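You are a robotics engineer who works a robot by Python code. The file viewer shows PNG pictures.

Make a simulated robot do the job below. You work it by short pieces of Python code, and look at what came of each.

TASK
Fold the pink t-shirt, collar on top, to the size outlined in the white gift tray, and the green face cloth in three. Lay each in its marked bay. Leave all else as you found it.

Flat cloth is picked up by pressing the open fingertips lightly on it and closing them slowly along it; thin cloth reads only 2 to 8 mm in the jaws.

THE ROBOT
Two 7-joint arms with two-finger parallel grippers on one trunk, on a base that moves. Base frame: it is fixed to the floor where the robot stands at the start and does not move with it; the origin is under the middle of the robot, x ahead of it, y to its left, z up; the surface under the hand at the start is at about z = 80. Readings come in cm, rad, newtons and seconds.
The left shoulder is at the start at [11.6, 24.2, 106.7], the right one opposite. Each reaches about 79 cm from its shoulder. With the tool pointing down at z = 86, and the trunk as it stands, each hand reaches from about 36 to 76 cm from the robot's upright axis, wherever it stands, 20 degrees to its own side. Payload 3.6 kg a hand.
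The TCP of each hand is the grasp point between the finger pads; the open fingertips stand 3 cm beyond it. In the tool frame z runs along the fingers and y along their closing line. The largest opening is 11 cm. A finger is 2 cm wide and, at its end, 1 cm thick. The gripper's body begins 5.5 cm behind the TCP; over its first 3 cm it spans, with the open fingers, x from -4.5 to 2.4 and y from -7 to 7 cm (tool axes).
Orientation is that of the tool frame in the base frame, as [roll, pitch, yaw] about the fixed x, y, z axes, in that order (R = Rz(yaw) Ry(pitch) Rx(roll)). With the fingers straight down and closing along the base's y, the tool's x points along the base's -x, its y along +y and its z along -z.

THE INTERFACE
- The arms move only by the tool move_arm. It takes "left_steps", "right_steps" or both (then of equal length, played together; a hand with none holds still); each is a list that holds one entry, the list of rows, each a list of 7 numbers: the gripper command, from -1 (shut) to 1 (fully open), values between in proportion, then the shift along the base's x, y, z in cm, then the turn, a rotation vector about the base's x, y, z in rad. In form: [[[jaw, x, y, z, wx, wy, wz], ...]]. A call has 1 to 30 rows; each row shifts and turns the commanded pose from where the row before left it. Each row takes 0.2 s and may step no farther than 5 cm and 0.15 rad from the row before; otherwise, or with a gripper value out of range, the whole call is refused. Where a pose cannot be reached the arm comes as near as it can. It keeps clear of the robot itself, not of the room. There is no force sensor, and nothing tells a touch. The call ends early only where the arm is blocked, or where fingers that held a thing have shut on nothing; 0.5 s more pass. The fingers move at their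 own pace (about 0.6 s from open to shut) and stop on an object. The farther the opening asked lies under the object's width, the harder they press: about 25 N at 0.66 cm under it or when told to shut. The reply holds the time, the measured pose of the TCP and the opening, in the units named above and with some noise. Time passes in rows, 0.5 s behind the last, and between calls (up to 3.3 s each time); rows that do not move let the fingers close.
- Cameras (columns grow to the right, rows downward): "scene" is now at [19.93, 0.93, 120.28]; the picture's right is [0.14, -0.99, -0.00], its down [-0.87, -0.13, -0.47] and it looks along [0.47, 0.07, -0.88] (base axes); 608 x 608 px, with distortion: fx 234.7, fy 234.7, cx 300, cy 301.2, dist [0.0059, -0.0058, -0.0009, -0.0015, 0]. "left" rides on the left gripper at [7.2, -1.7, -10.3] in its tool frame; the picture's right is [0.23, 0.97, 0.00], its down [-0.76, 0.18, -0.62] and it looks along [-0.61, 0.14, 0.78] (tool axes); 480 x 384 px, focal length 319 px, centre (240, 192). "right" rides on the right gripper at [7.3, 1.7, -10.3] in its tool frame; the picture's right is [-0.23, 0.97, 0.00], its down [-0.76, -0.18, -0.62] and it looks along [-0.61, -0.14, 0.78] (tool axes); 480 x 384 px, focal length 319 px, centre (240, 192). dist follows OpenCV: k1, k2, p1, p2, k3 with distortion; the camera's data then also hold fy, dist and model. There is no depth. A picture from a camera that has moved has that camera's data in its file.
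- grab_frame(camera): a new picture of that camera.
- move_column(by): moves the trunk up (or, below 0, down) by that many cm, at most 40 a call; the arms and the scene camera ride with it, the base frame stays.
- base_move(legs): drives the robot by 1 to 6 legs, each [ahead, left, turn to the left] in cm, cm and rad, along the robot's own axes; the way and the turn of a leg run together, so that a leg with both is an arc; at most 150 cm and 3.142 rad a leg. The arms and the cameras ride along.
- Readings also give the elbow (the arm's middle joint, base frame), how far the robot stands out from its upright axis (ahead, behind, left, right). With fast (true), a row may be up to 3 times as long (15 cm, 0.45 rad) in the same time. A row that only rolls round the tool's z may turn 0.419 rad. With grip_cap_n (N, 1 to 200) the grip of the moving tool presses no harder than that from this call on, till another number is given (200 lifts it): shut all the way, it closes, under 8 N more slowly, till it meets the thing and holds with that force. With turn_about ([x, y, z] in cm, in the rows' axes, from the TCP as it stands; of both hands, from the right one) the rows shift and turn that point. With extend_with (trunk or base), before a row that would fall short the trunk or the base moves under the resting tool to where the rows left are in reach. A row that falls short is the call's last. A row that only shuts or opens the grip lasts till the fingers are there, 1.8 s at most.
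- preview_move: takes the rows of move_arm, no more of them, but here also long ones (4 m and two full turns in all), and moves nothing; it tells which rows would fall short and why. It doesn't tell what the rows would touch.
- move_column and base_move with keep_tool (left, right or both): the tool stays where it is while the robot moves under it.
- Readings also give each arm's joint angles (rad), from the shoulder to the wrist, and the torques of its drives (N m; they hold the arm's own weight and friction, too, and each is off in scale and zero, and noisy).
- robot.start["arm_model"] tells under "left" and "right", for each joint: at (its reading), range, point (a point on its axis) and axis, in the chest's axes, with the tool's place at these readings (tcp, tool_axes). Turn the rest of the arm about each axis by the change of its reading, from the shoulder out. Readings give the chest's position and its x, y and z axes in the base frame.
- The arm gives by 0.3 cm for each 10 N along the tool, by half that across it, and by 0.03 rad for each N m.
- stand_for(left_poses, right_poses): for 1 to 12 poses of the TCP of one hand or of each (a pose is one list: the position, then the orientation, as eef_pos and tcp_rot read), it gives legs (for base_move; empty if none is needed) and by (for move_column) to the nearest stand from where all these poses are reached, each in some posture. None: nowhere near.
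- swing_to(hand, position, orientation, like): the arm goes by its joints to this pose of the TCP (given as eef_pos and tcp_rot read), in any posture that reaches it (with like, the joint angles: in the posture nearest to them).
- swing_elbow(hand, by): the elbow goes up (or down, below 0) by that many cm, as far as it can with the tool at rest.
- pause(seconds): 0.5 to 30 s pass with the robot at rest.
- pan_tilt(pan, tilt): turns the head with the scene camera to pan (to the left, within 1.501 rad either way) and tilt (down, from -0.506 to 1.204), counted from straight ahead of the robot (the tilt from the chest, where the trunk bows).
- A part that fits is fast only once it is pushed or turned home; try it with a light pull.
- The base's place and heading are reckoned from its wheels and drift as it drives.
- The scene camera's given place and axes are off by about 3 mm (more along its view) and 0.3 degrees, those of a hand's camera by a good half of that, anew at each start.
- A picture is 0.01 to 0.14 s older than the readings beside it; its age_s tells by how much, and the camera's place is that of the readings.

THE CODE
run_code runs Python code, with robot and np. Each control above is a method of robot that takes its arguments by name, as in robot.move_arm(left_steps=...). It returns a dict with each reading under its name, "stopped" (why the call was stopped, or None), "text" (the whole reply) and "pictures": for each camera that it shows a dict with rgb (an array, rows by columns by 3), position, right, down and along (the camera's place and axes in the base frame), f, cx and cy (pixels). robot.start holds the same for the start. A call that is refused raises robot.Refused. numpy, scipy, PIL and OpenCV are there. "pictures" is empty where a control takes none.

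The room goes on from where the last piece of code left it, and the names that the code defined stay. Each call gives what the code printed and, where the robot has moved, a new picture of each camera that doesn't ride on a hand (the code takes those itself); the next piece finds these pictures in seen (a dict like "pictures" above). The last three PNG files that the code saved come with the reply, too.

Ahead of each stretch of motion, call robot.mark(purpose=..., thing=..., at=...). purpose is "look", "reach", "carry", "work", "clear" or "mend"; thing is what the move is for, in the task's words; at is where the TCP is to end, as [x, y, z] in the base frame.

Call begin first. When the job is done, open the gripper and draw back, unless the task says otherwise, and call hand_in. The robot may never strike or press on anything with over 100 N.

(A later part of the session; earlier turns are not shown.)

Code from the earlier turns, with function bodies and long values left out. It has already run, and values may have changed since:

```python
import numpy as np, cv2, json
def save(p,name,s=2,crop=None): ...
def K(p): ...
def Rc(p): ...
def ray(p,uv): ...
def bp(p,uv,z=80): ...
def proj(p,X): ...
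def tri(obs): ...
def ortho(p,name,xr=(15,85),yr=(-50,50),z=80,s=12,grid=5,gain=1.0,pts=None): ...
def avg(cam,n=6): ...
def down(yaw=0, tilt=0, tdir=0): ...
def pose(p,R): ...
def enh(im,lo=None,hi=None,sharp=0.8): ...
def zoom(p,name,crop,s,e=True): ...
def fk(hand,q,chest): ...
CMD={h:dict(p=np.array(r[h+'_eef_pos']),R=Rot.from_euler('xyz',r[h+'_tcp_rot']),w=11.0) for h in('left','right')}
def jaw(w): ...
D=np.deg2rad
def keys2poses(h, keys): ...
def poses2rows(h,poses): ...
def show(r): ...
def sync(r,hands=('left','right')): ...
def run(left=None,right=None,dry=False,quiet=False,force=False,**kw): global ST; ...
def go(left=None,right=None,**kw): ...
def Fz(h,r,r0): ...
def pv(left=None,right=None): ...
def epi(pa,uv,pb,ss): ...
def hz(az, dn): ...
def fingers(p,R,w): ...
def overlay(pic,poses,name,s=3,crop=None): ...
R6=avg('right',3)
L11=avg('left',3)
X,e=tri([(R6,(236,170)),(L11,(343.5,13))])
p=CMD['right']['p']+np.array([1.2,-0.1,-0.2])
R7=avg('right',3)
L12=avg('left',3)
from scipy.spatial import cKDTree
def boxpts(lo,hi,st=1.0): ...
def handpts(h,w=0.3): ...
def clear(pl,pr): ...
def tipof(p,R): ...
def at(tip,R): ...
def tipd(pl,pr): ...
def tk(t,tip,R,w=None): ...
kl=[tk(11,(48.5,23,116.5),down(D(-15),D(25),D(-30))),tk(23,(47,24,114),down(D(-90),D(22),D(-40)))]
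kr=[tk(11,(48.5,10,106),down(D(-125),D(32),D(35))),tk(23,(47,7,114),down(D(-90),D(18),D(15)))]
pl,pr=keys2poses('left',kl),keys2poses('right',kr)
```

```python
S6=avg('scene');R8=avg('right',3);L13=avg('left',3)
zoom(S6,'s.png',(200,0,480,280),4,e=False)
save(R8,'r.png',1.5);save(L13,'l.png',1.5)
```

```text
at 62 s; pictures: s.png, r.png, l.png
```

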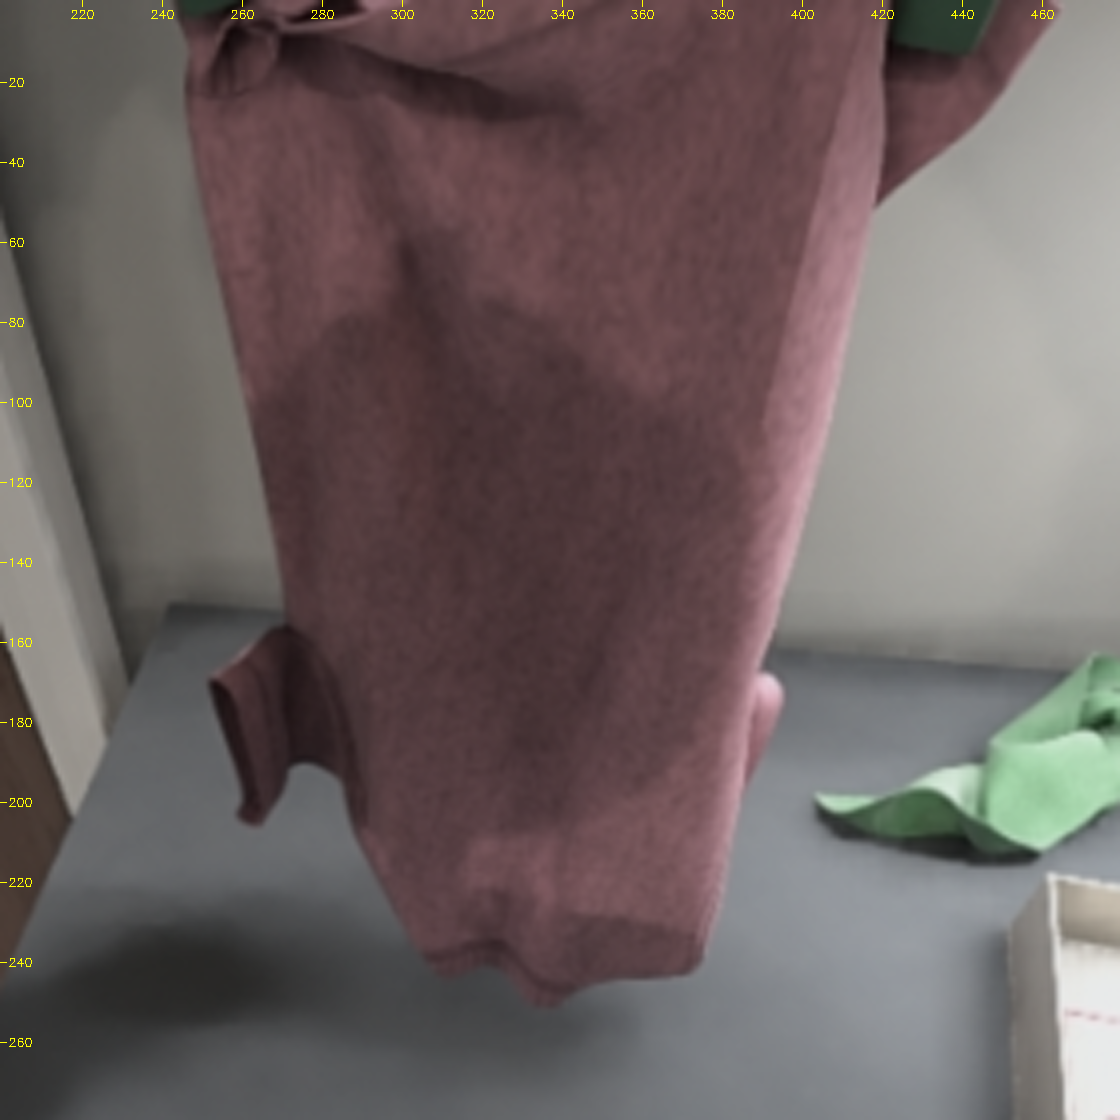

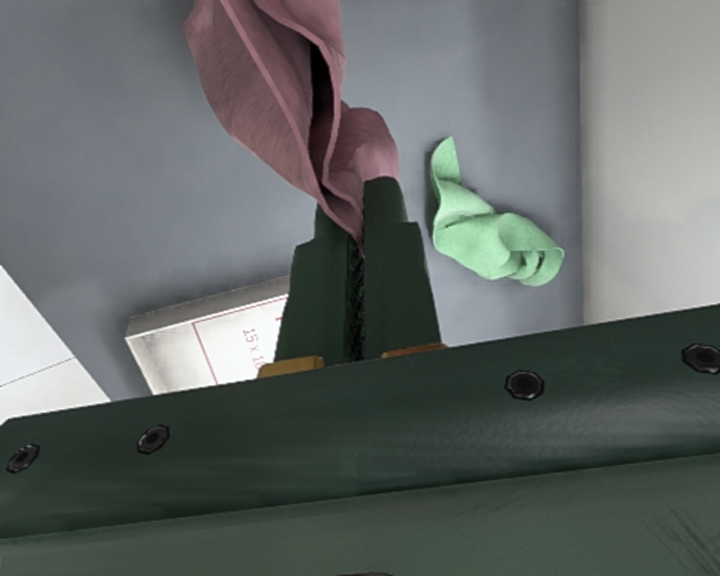

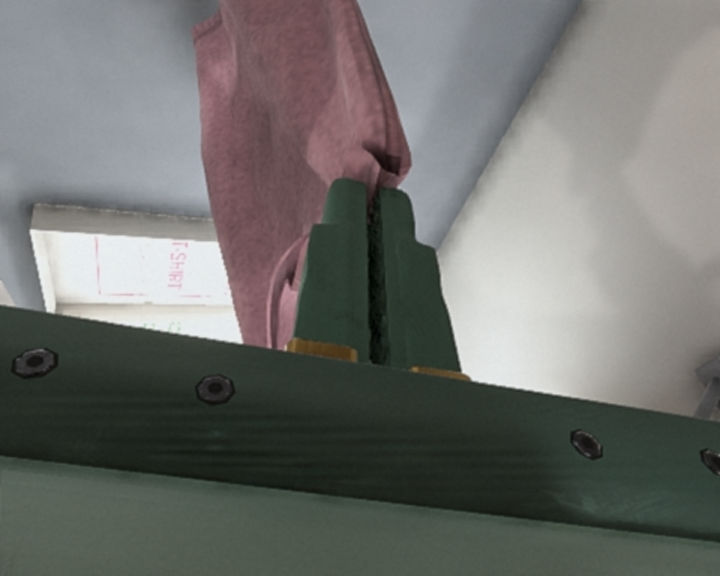

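```python
kl=[tk(7,(47,25.3,113),down(D(-90),D(20),D(-15)))]
kr=[tk(7,(47,5.8,113),down(D(-90),D(20),D(-25)))]
pl,pr=keys2poses('left',kl),keys2poses('right',kr)
print(clear(pl,pr));print(tipd(pl,pr));run(pl,pr,dry=True)
```

```text
[5.4 5.1 4.8 4.5 4.2 3.8 3.4]
[17.2 17.5 18.  18.5 19.  19.3 19.5]
left max step 0.27 0.029 n 7
right max step 0.25 0.041 n 7
PREVIEW every row is in reach
at 63 s; pictures: scene
```

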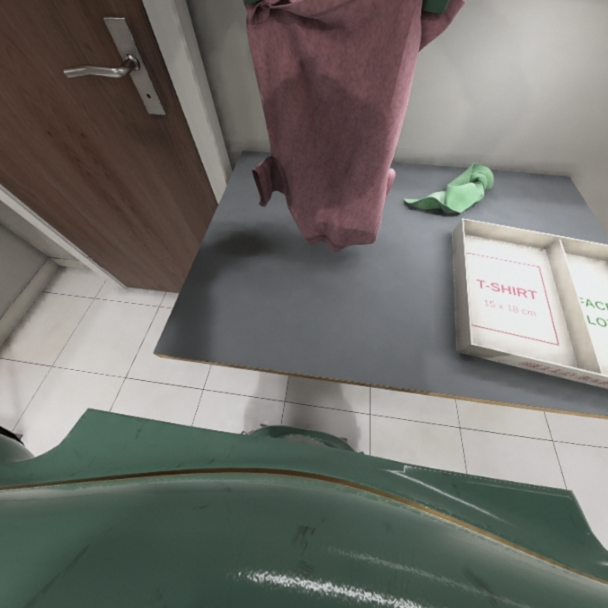

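```python
kl=[tk(6,(47,25.0,113),down(D(-90),D(20),D(-20)))]
kr=[tk(6,(47,6.0,113),down(D(-90),D(20),D(-25)))]
r=go(kl,kr)
```

```text
left [46.0, 25.33, 115.95] err [-0.04 -0.02  0.13] 0.007 w 0.24 q [2.2, 0.47, -1.18, 1.51, 2.54, -2.39, 0.41] tau [20.09, 0.54, 5.48, -0.17]
right [45.99, 6.59, 115.82] err [-0.08  0.16  0.  ] 0.004 w 0.28 q [2.65, 0.19, -1.87, 1.32, -1.81, 2.02, -1.23] tau [10.24, 3.0, 3.3, -3.47]
t 64.6 stopped None chest [-0.1, 13.15, 107.27]
at 65 s; pictures: scene
```

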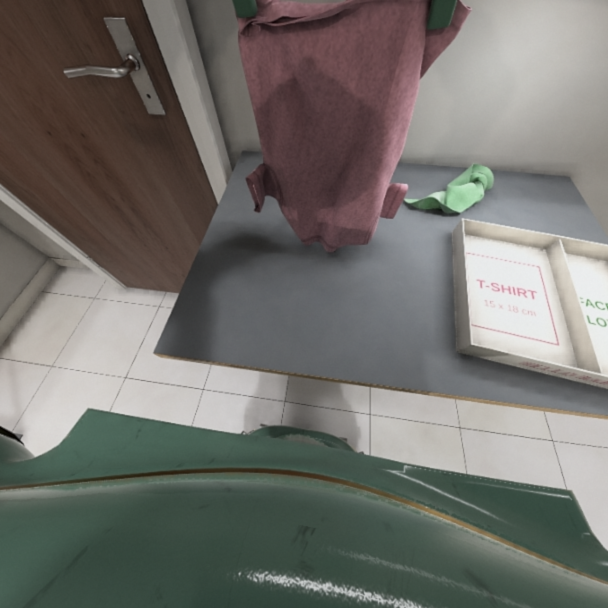

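```python
S7=avg('scene');R9=avg('right',3);L14=avg('left',3)
zoom(S7,'s.png',(200,0,480,280),4,e=True)
save(R9,'r.png',1.5);save(L14,'l.png',1.5)
```

```text
at 65 s; pictures: s.png, r.png, l.png
```

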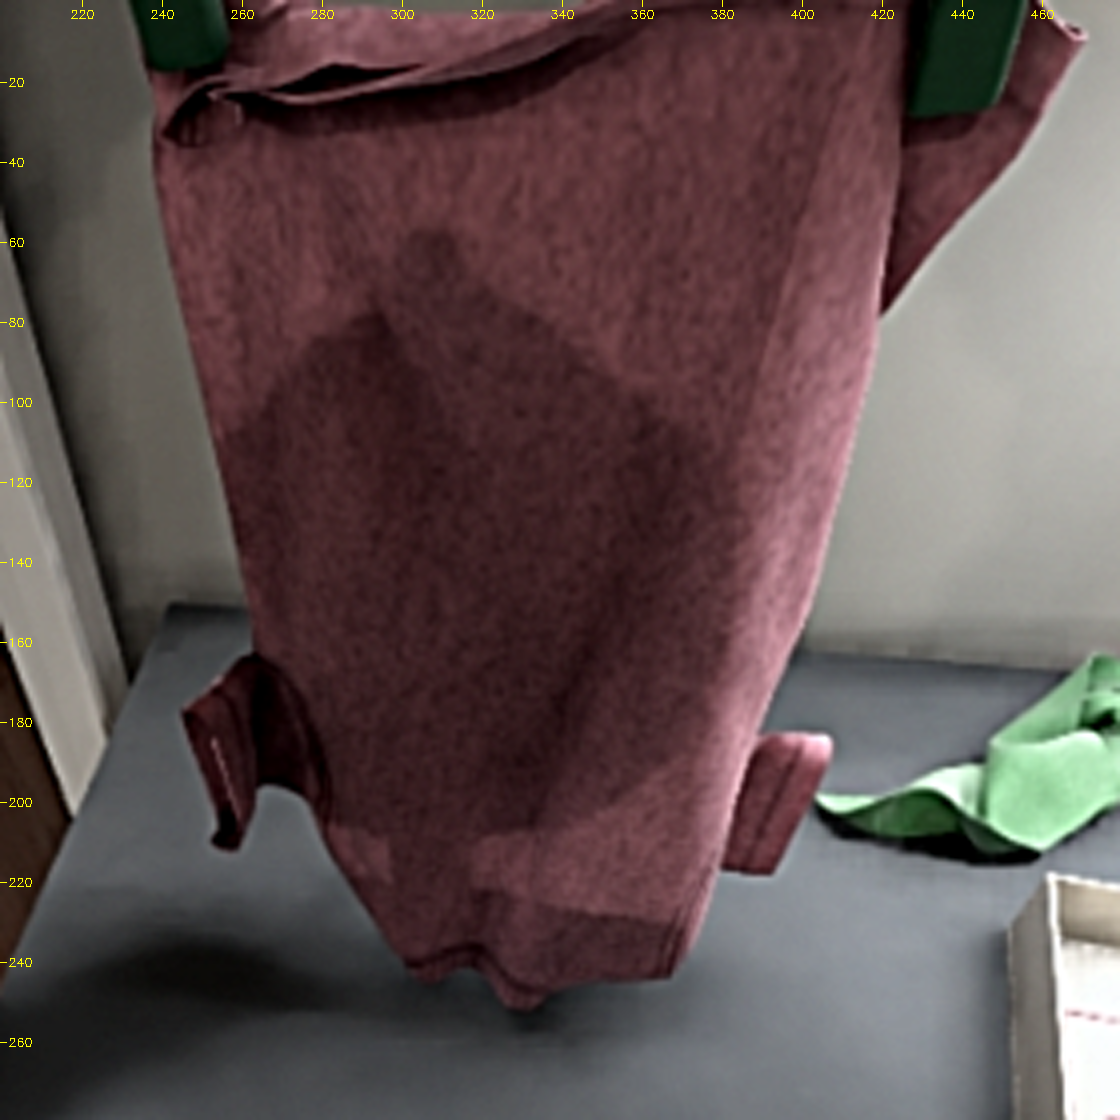

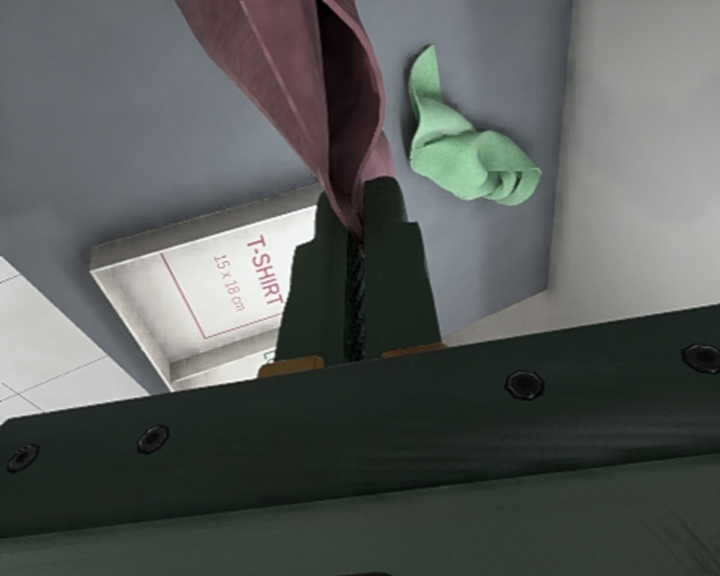

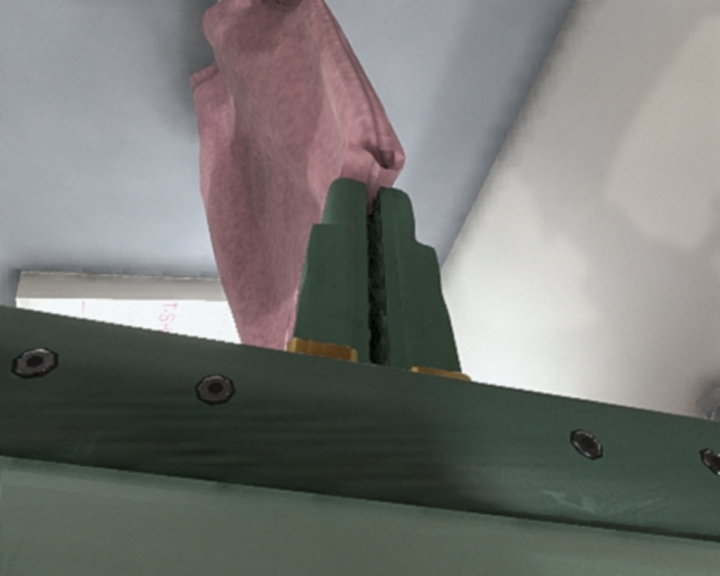

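```python
print(bp(S7,(332,252),81),bp(S7,(332,252),83))
def pair(seq,yl=25.3,yr=5.7):
    kl=[tk(t,(x,yl,z),down(D(-90),D(tl),D(-20))) for t,x,z,tl in seq]
    kr=[tk(t,(x,yr,z),down(D(-90),D(tl),D(-20))) for t,x,z,tl in seq]
    return keys2poses('left',kl),keys2poses('right',kr)
for x0,tl in((32,25),(34,25),(34,15),(36,20)):
    pl,pr=pair([(4,44,115,20),(11,x0,115,tl)]);print(x0,tl);run(pl,pr,dry=True)
```

```text
[43.72957579 12.10459917 81.        ] [42.01973963 12.20548336 83.        ]
32 25
left max step 2.35 0.016 n 11
right max step 2.35 0.015 n 11
PREVIEW every row is in reach
34 25
left max step 1.96 0.016 n 11
right max step 1.96 0.015 n 11
PREVIEW every row is in reach
34 15
left max step 1.87 0.016 n 11
right max step 1.87 0.015 n 11
PREVIEW every row is in reach
36 20
left max step 1.53 0.0 n 11
right max step 1.53 0.009 n 11
PREVIEW every row is in reach
at 65 s; pictures: scene
```

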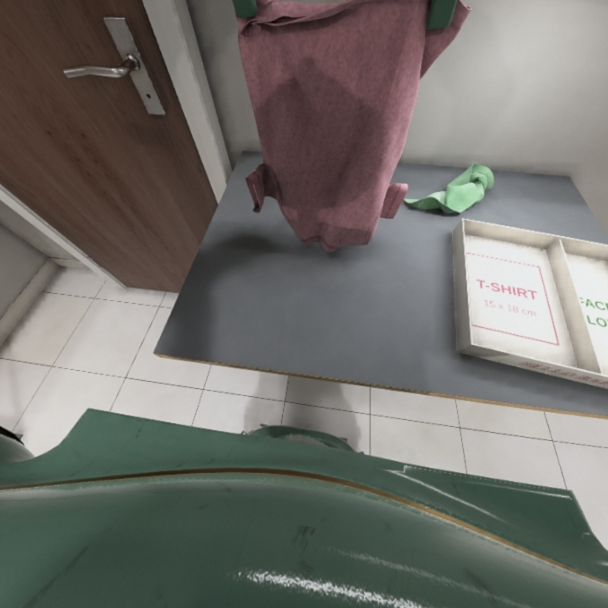

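```python
robot.mark(purpose='work',thing='pink t-shirt',at=[62,15.5,84])
pl,pr=pair([(4,44,115,20),(12,31,115,20),(15,33,112,20),(19,39,107.5,16),(24,47,100.5,10)])
print(clear(pl,pr).min())
r=run(pl,pr)
S8=avg('scene',3);zoom(S8,'s.png',(170,60,500,380),3,e=False)
```

```text
3.6
left [46.42, 25.48, 103.58] err [-0.09  0.    0.13] 0.006 w 0.24 q [2.03, 0.52, -1.32, 1.63, 2.41, -2.21, 0.34] tau [21.24, 0.54, 6.35, 0.07]
right [46.37, 6.03, 103.45] err [-0.14  0.15 -0.  ] 0.006 w 0.28 q [2.33, 0.32, -1.75, 1.51, -1.91, 1.92, -1.04] tau [10.85, 2.14, 4.33, -2.16]
t 70.5 stopped None chest [-0.07, 13.16, 107.18]
at 71 s; pictures: scene, s.png
```

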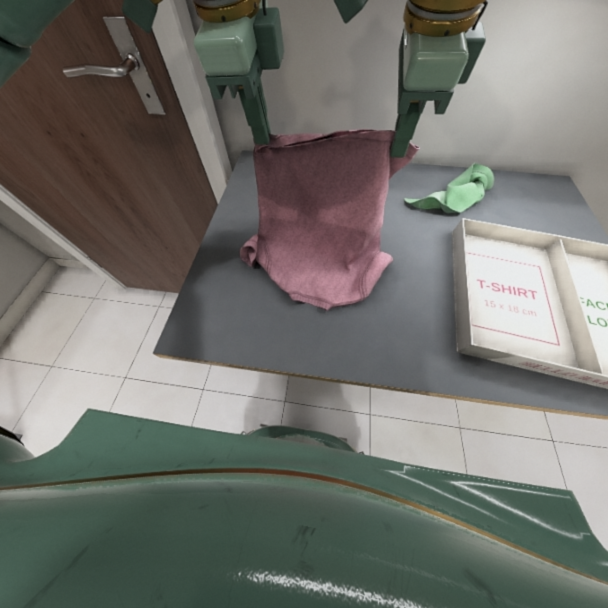

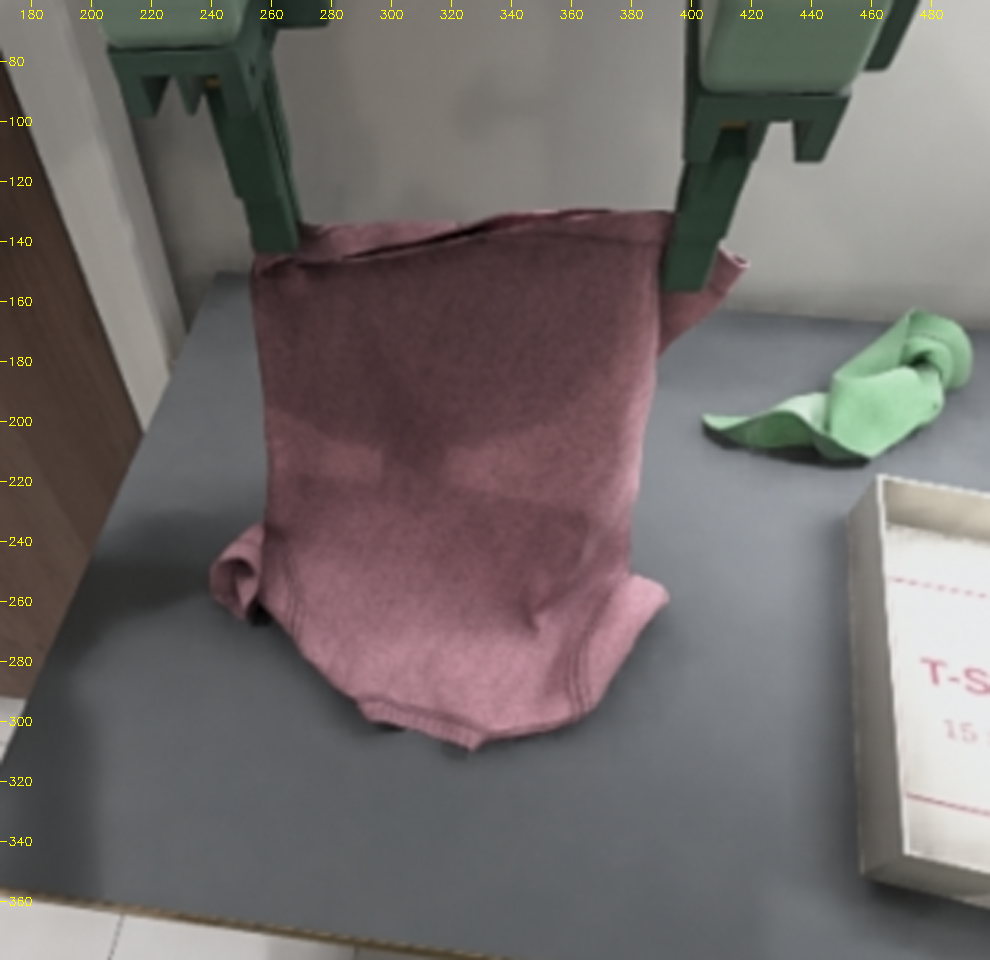

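```python
kl=[tk(5,(54.5,25.4,92.5),down(D(-90),D(5),0)),tk(9,(60,25.4,85),down(D(-90))),tk(13,(62.5,25.4,81.0),down(D(-90)))]
kr=[tk(5,(54.5,5.6,92),down(D(-78),D(5),0)),tk(9,(59.7,5.5,84.7),down(D(-66))),tk(13,(62,5.5,81.0),down(D(-60)))]
pl,pr=keys2poses('left',kl),keys2poses('right',kr)
print(clear(pl,pr).min(),tipd(pl,pr))
r=run(pl,pr)
S9=avg('scene',3);ortho(S9,'o.png',xr=(22,72),yr=(-10,40),s=20)
R10=avg('right',3);L15=avg('left',3);save(R10,'r.png',1.5);save(L15,'l.png',1.5)
```

```text
4.0 [19.6 19.6 19.7 19.8 19.8 19.8 19.9 19.9 19.9 19.9 19.9 19.9 19.9]
PREVIEW left hand would fall short: row 11, 12 (row 11: the arm is stretched; short by 1.3 cm and 0.0 rad; the last pose is in reach with the trunk moved by -5.0 cm; with extend_with the robot looks for a place from which the rows are in reach)
right hand would fall short: row 10, 11, 12 (row 10: the arm is stretched; short by 0.8 cm and 0.017 rad; the last pose is in reach with the trunk moved by -5.0 cm; with extend_with the robot looks for a place from which the rows are in reach)
Traceback (most recent call last):
  File "code35", line 6, in <module>
    r=run(pl,pr)
  File "code7", line 50, in run
    if not force: raise Exception('not in reach')
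                  ^^^^^^^^^^^^^^^^^^^^^^^^^^^^^^^
Exception: not in reach
at 71 s; pictures: scene
```

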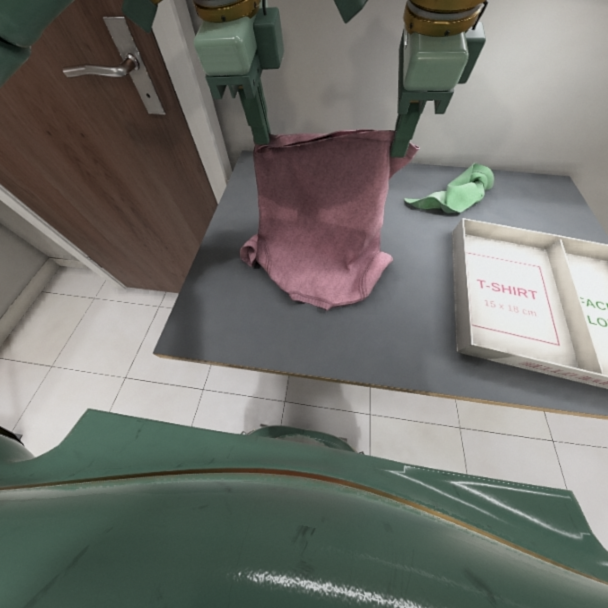

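```python
r=robot.base_move(legs=[[6,0,0]],keep_tool='both');show(r);print(r['robot x, y, heading']);sync(r)
for h in CMD: CMD[h]['p']=CMD[h]['p']+[0.08,0,-0.08]
pl,pr=keys2poses('left',kl),keys2poses('right',kr)
r=run(pl,pr)
S9=avg('scene',3);ortho(S9,'o.png',xr=(22,72),yr=(-10,40),s=20)
R10=avg('right',3);L15=avg('left',3);save(R10,'r.png',1.5);save(L15,'l.png',1.5)
```

```text
left [46.38, 25.44, 103.66] err [-0.13 -0.04  0.21] 0.001 w 0.24 q [2.09, 0.6, -1.36, 1.87, 2.48, -2.16, 0.48] tau [18.39, 0.32, 5.96, -0.44]
right [46.25, 5.97, 103.57] err [-0.26  0.09  0.12] 0.004 w 0.28 q [2.36, 0.39, -1.69, 1.76, -1.89, 1.93, -0.86] tau [9.73, 1.12, 4.35, -2.36]
t 73.1 stopped None chest [5.86, 13.15, 107.2]
[-3.88, 13.25, -0.0]
left [62.43, 25.4, 84.07] err [-0.07  0.    0.07] 0.004 w 0.24 q [1.66, 0.22, -1.32, 0.95, 1.98, -2.01, -0.21] tau [25.85, 0.33, 4.89, 1.83]
right [61.94, 5.47, 84.04] err [-0.06 -0.03  0.04] 0.004 w 0.28 q [1.91, 0.11, -1.88, 0.89, -1.83, 1.66, -1.85] tau [13.51, 1.07, 3.38, -1.19]
t 76.3 stopped None chest [5.9, 13.14, 107.19]
at 76 s; pictures: scene, o.png, r.png, l.png
```

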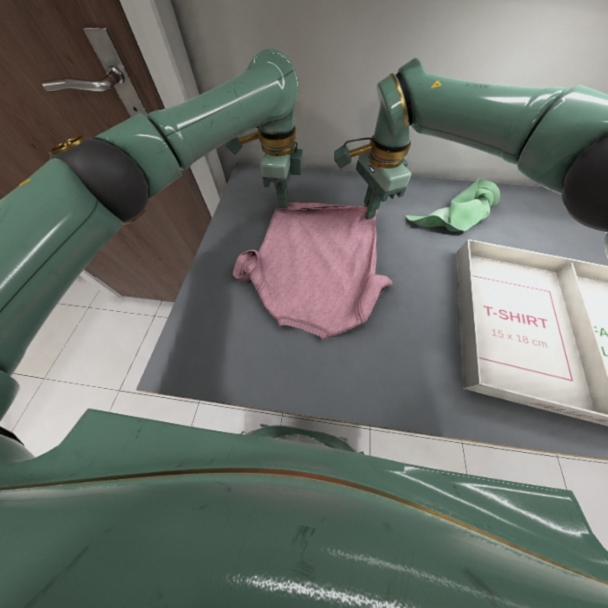

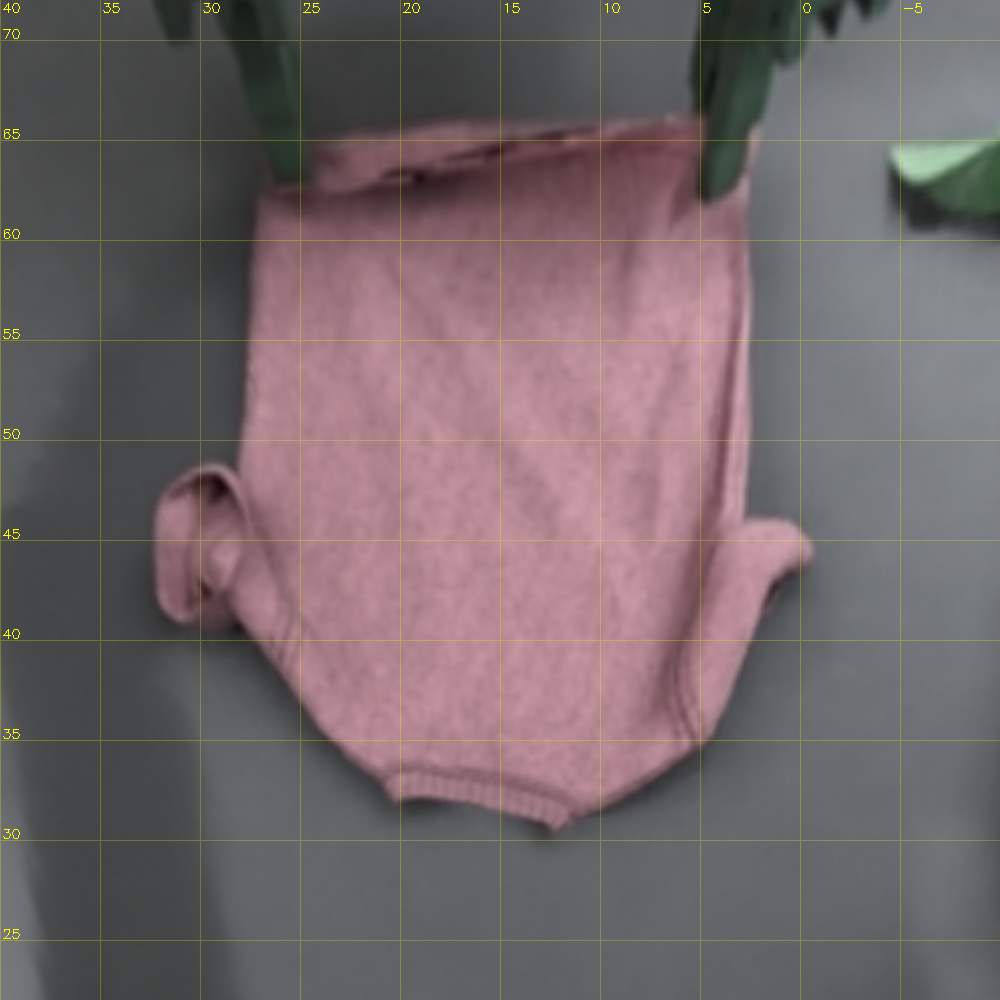

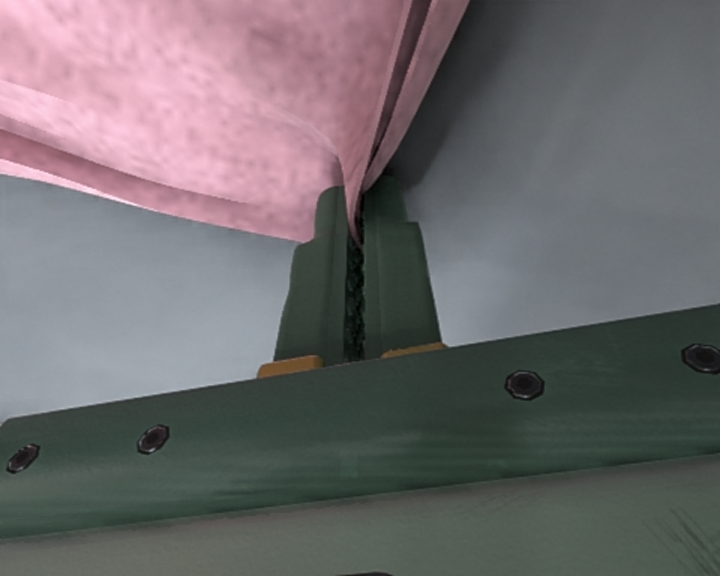

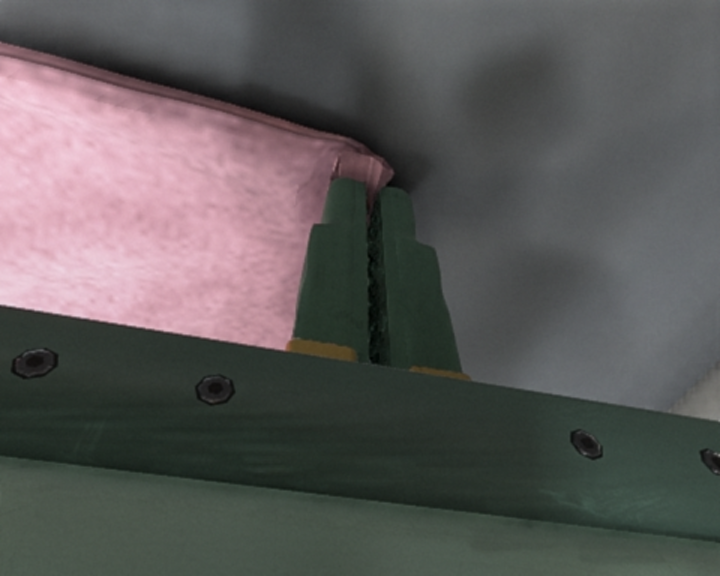

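```python
robot.mark(purpose='clear',thing='pink t-shirt',at=[63,26,93])
pL=CMD['left']['p'].copy();pR=CMD['right']['p'].copy()
kl=[(3,pL+[1.3,0,0.3],None,2.6),(5,pL+[2.2,0,2.0],None,3.0),(10,(62,28,93),None,3.0)]
kr=[(3,pR+[1.2,0.6,0.3],None,2.6),(5,pR+[2.0,0.8,2.0],None,3.0),(10,(60,5,93),None,3.0)]
r=go(kl,kr)
S10=avg('scene');ortho(S10,'o.png',xr=(22,72),yr=(-10,40),s=20,z=80.3)
R11=avg('right',3);L16=avg('left',3);save(R11,'r.png',1.5);save(L16,'l.png',1.5)
```

```text
left [61.98, 28.02, 93.03] err [-0.02  0.02  0.03] 0.003 w 2.96 q [1.81, 0.3, -1.29, 1.02, 2.2, -2.23, -0.08] tau [26.23, 0.17, 5.08, 1.36]
right [59.97, 4.98, 93.02] err [-0.03 -0.02  0.02] 0.003 w 2.96 q [2.09, 0.19, -1.86, 1.05, -1.8, 1.8, -1.84] tau [13.32, -0.15, 3.76, -1.86]
t 78.7 stopped None chest [5.94, 13.19, 107.19]
at 79 s; pictures: scene, o.png, r.png, l.png
```

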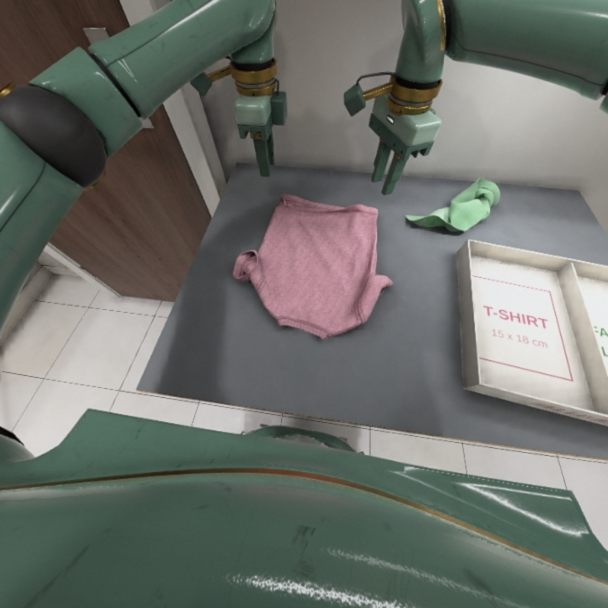

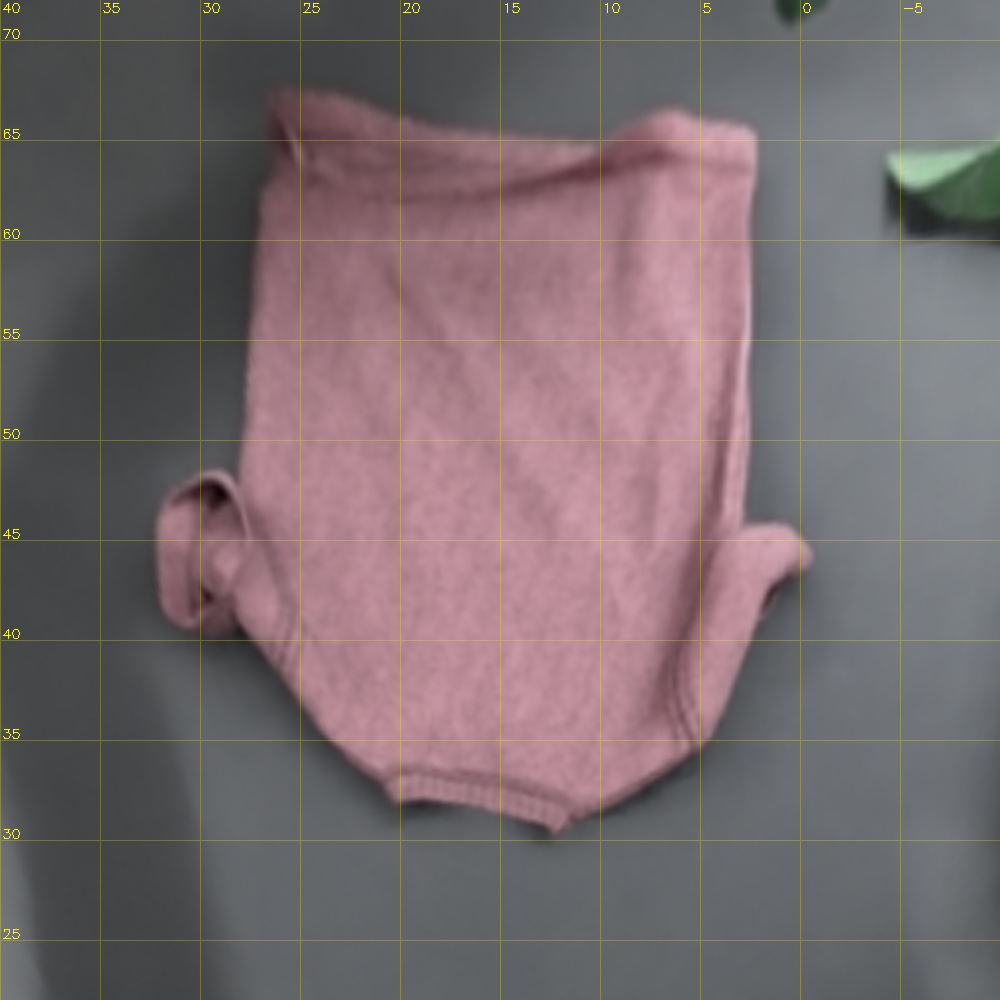

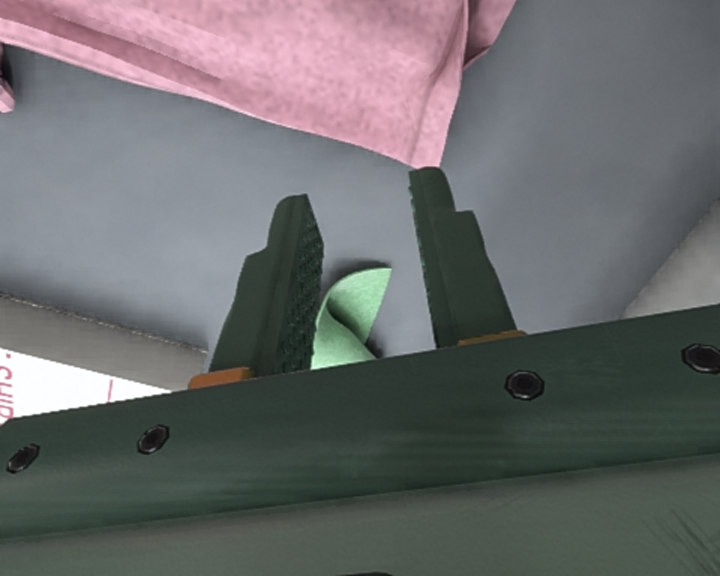

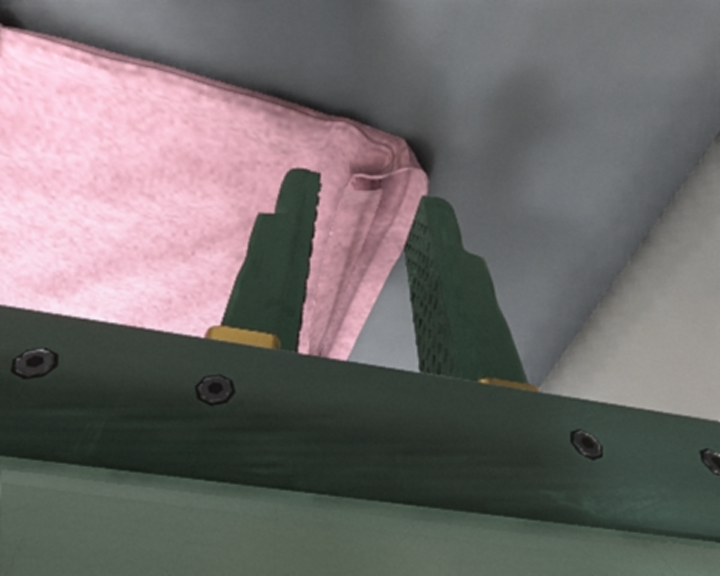

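```python
zoom(L16,'l.png',(160,60,310,245),6)
zoom(S10,'s.png',(222,185,402,345),7)
```

```text
at 79 s; pictures: l.png, s.png
```

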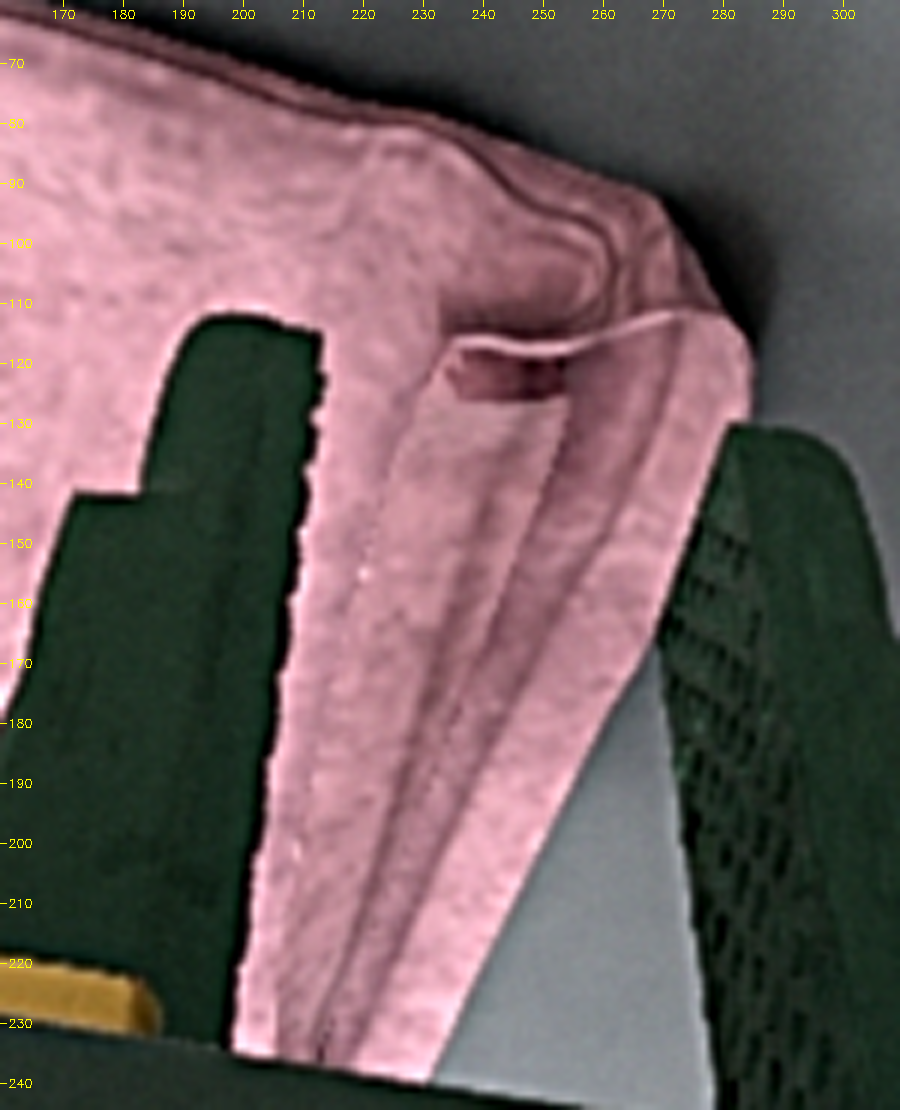

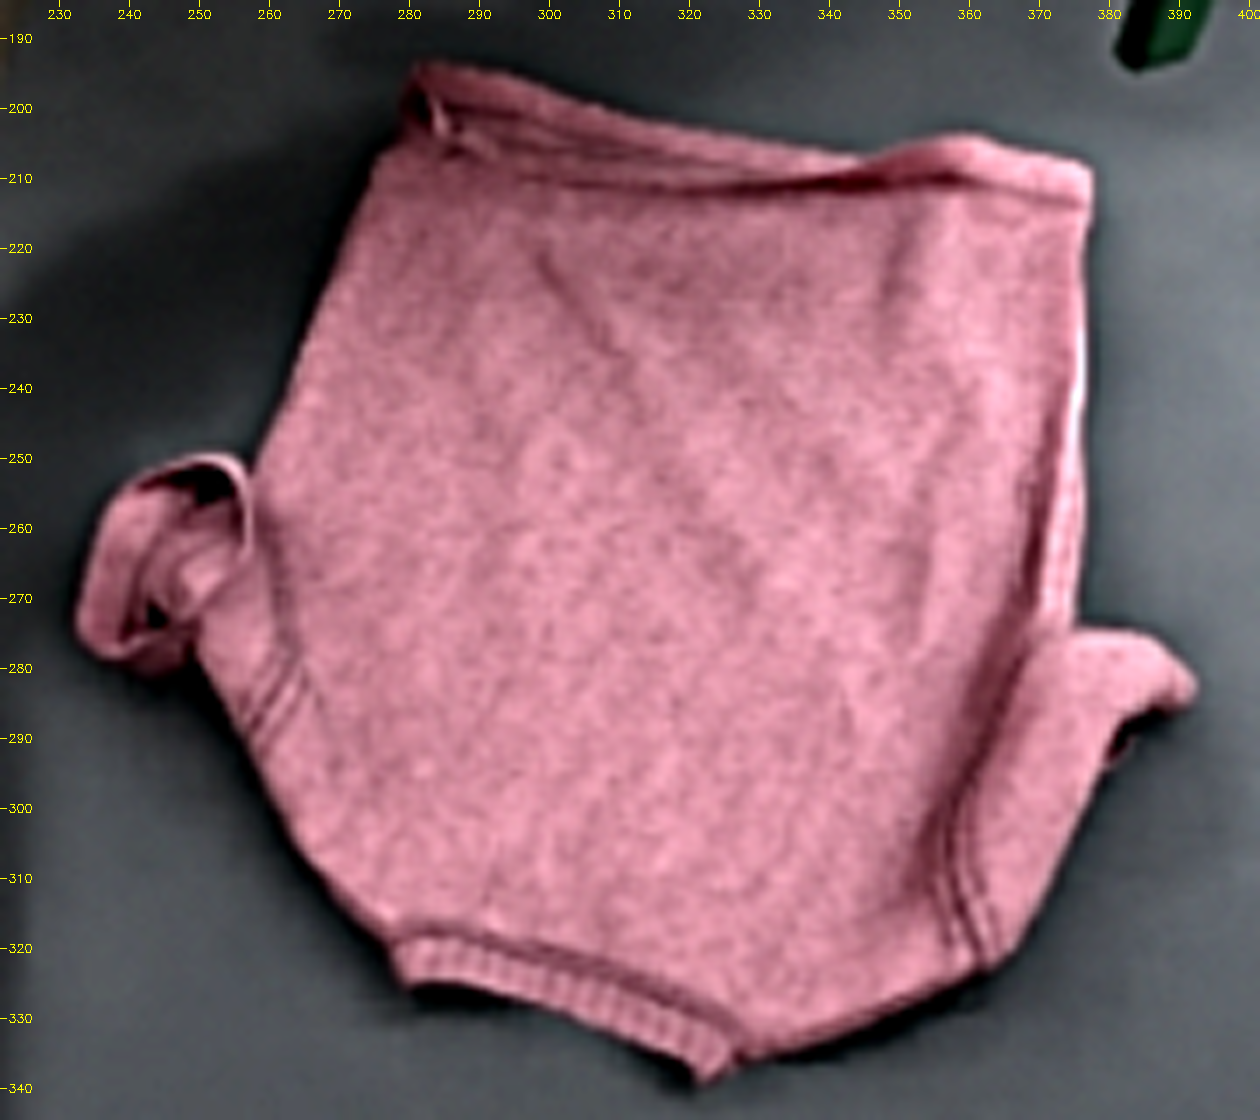

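```python
for n,a,b in [('lip near',(236,117),(284.5,204.5)),('lip mid',(255,118),(283.5,199)),('lip far',(275,112),(281.5,194.5)),('front corner',(285,122),(284,193.5)),('side',(230,80),(275.5,208))]:
    print(n,tri([(L16,a),(S10,b)]))
    epi(L16,a,[S10],[21,22,23,24])
zoom(R11,'r.png',(0,0,360,130),3.4)
```

```text
lip near (array([62.4861026 , 24.79805938, 81.04903527]), [0.15, 0.15])
   21 [62.1 26.5 84.4] [[276.0, 193.0]]
   22 [62.2 26.1 83.5] [[278.0, 196.0]]
   23 [62.3 25.6 82.6] [[280.0, 200.0]]
   24 [62.3 25.2 81.7] [[282.0, 203.0]]
lip mid (array([63.8339166 , 25.2522815 , 81.49277339]), [0.14, 0.14])
   21 [63.3 26.7 84.4] [[276.0, 189.0]]
   22 [63.4 26.3 83.5] [[278.0, 193.0]]
   23 [63.6 25.9 82.6] [[280.0, 196.0]]
   24 [63.7 25.5 81.7] [[282.0, 199.0]]
lip far (array([65.15295696, 26.03308783, 81.60861445]), [0.21, 0.21])
   21 [64.4 27.4 84.3] [[274.0, 186.0]]
   22 [64.6 27.  83.4] [[276.0, 189.0]]
   23 [64.8 26.6 82.5] [[278.0, 192.0]]
   24 [65.  26.2 81.6] [[280.0, 195.0]]
front corner (array([66.08543266, 25.46971614, 81.354626  ]), [0.06, 0.06])
   21 [65.2 27.  84.7] [[276.0, 183.0]]
   22 [65.4 26.6 83.8] [[278.0, 186.0]]
   23 [65.6 26.2 82.9] [[280.0, 189.0]]
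   24 [65.9 25.8 82. ] [[282.0, 192.0]]
side (array([61.5733888 , 27.05082151, 80.41787886]), [0.31, 0.31])
   21 [61.3 28.4 83.5] [[267.0, 198.0]]
   22 [61.3 28.1 82.6] [[269.0, 201.0]]
   23 [61.4 27.8 81.7] [[271.0, 205.0]]
   24 [61.4 27.4 80.7] [[273.0, 208.0]]
at 79 s; pictures: r.png
```

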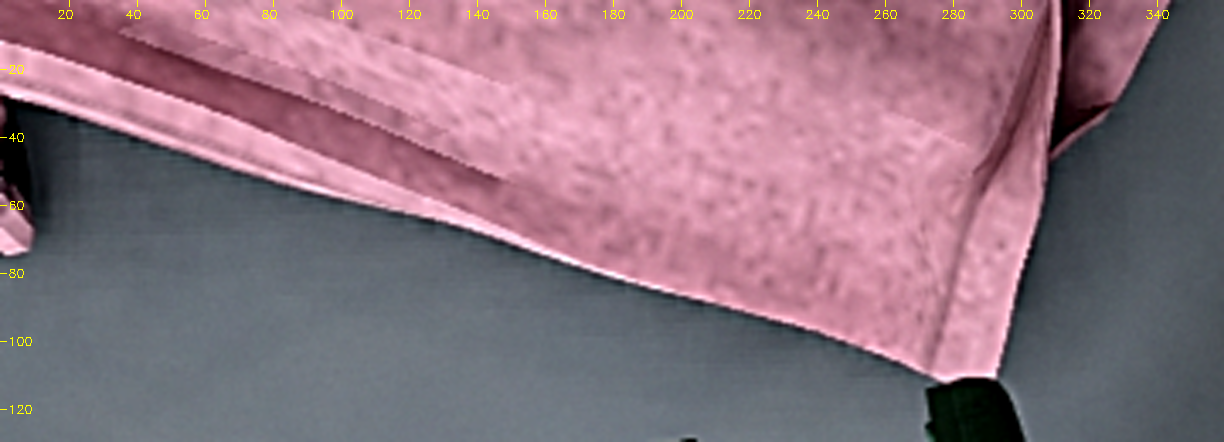

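```python
kl=[tk(5,(59.5,24.5,83),down(D(-90)),0.6),tk(8,(60.3,24.0,80.55),down(D(-90)),0.6),tk(15,(66.5,24.0,80.55),down(D(-90)),0.6),tk(21,(64,28.5,88),down(D(-90),D(25),D(-90)),3.0)]
kr=[tk(8,(46,7,91),down(D(-30)),3.0),tk(21,(38,26,90),down(D(0)),4.5)]
pl,pr=keys2poses('left',kl),keys2poses('right',kr)
print(clear(pl,pr));run(pl,pr,dry=True)
```

```text
[ 7.   6.2  5.6  6.4  7.3  7.1  8.1  8.7  8.8  8.7  9.2 10.5 12.3 14.1
 15.2 15.6 15.4 15.  14.6 14.5 14.5]
left max step 2.3 0.089 n 21
right max step 2.43 0.076 n 21
PREVIEW every row is in reach
at 79 s; pictures: scene
```

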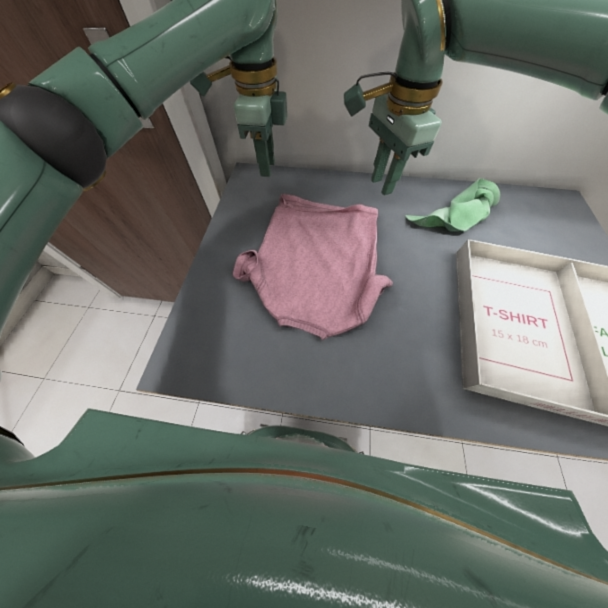

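```python
robot.mark(purpose='work',thing='pink t-shirt',at=[66.5,24,83.5])
kr=[tk(12,(40,1,89),down(D(-5)),4.0)]
pl,pr=keys2poses('left',kl),keys2poses('right',kr)
r=run(pl,pr)
S11=avg('scene');ortho(S11,'o.png',xr=(22,72),yr=(-10,40),s=20,z=80.3)
R12=avg('right',3);L17=avg('left',3);save(R12,'r.png',2);save(L17,'l.png',2)
```

```text
left [63.99, 29.83, 90.81] err [-0.01  0.06  0.09] 0.009 w 3.04 q [1.63, 0.4, -1.0, 0.95, 2.16, -2.0, -0.41] tau [24.96, 0.09, 5.11, 2.5]
right [39.93, 0.98, 92.06] err [-0.07 -0.02  0.06] 0.008 w 3.88 q [2.21, 0.62, -1.83, 2.12, -1.83, 1.65, -2.11] tau [9.51, -1.53, 4.37, -1.31]
t 83.1 stopped None chest [5.92, 13.21, 107.19]
at 83 s; pictures: scene, o.png, r.png, l.png
```

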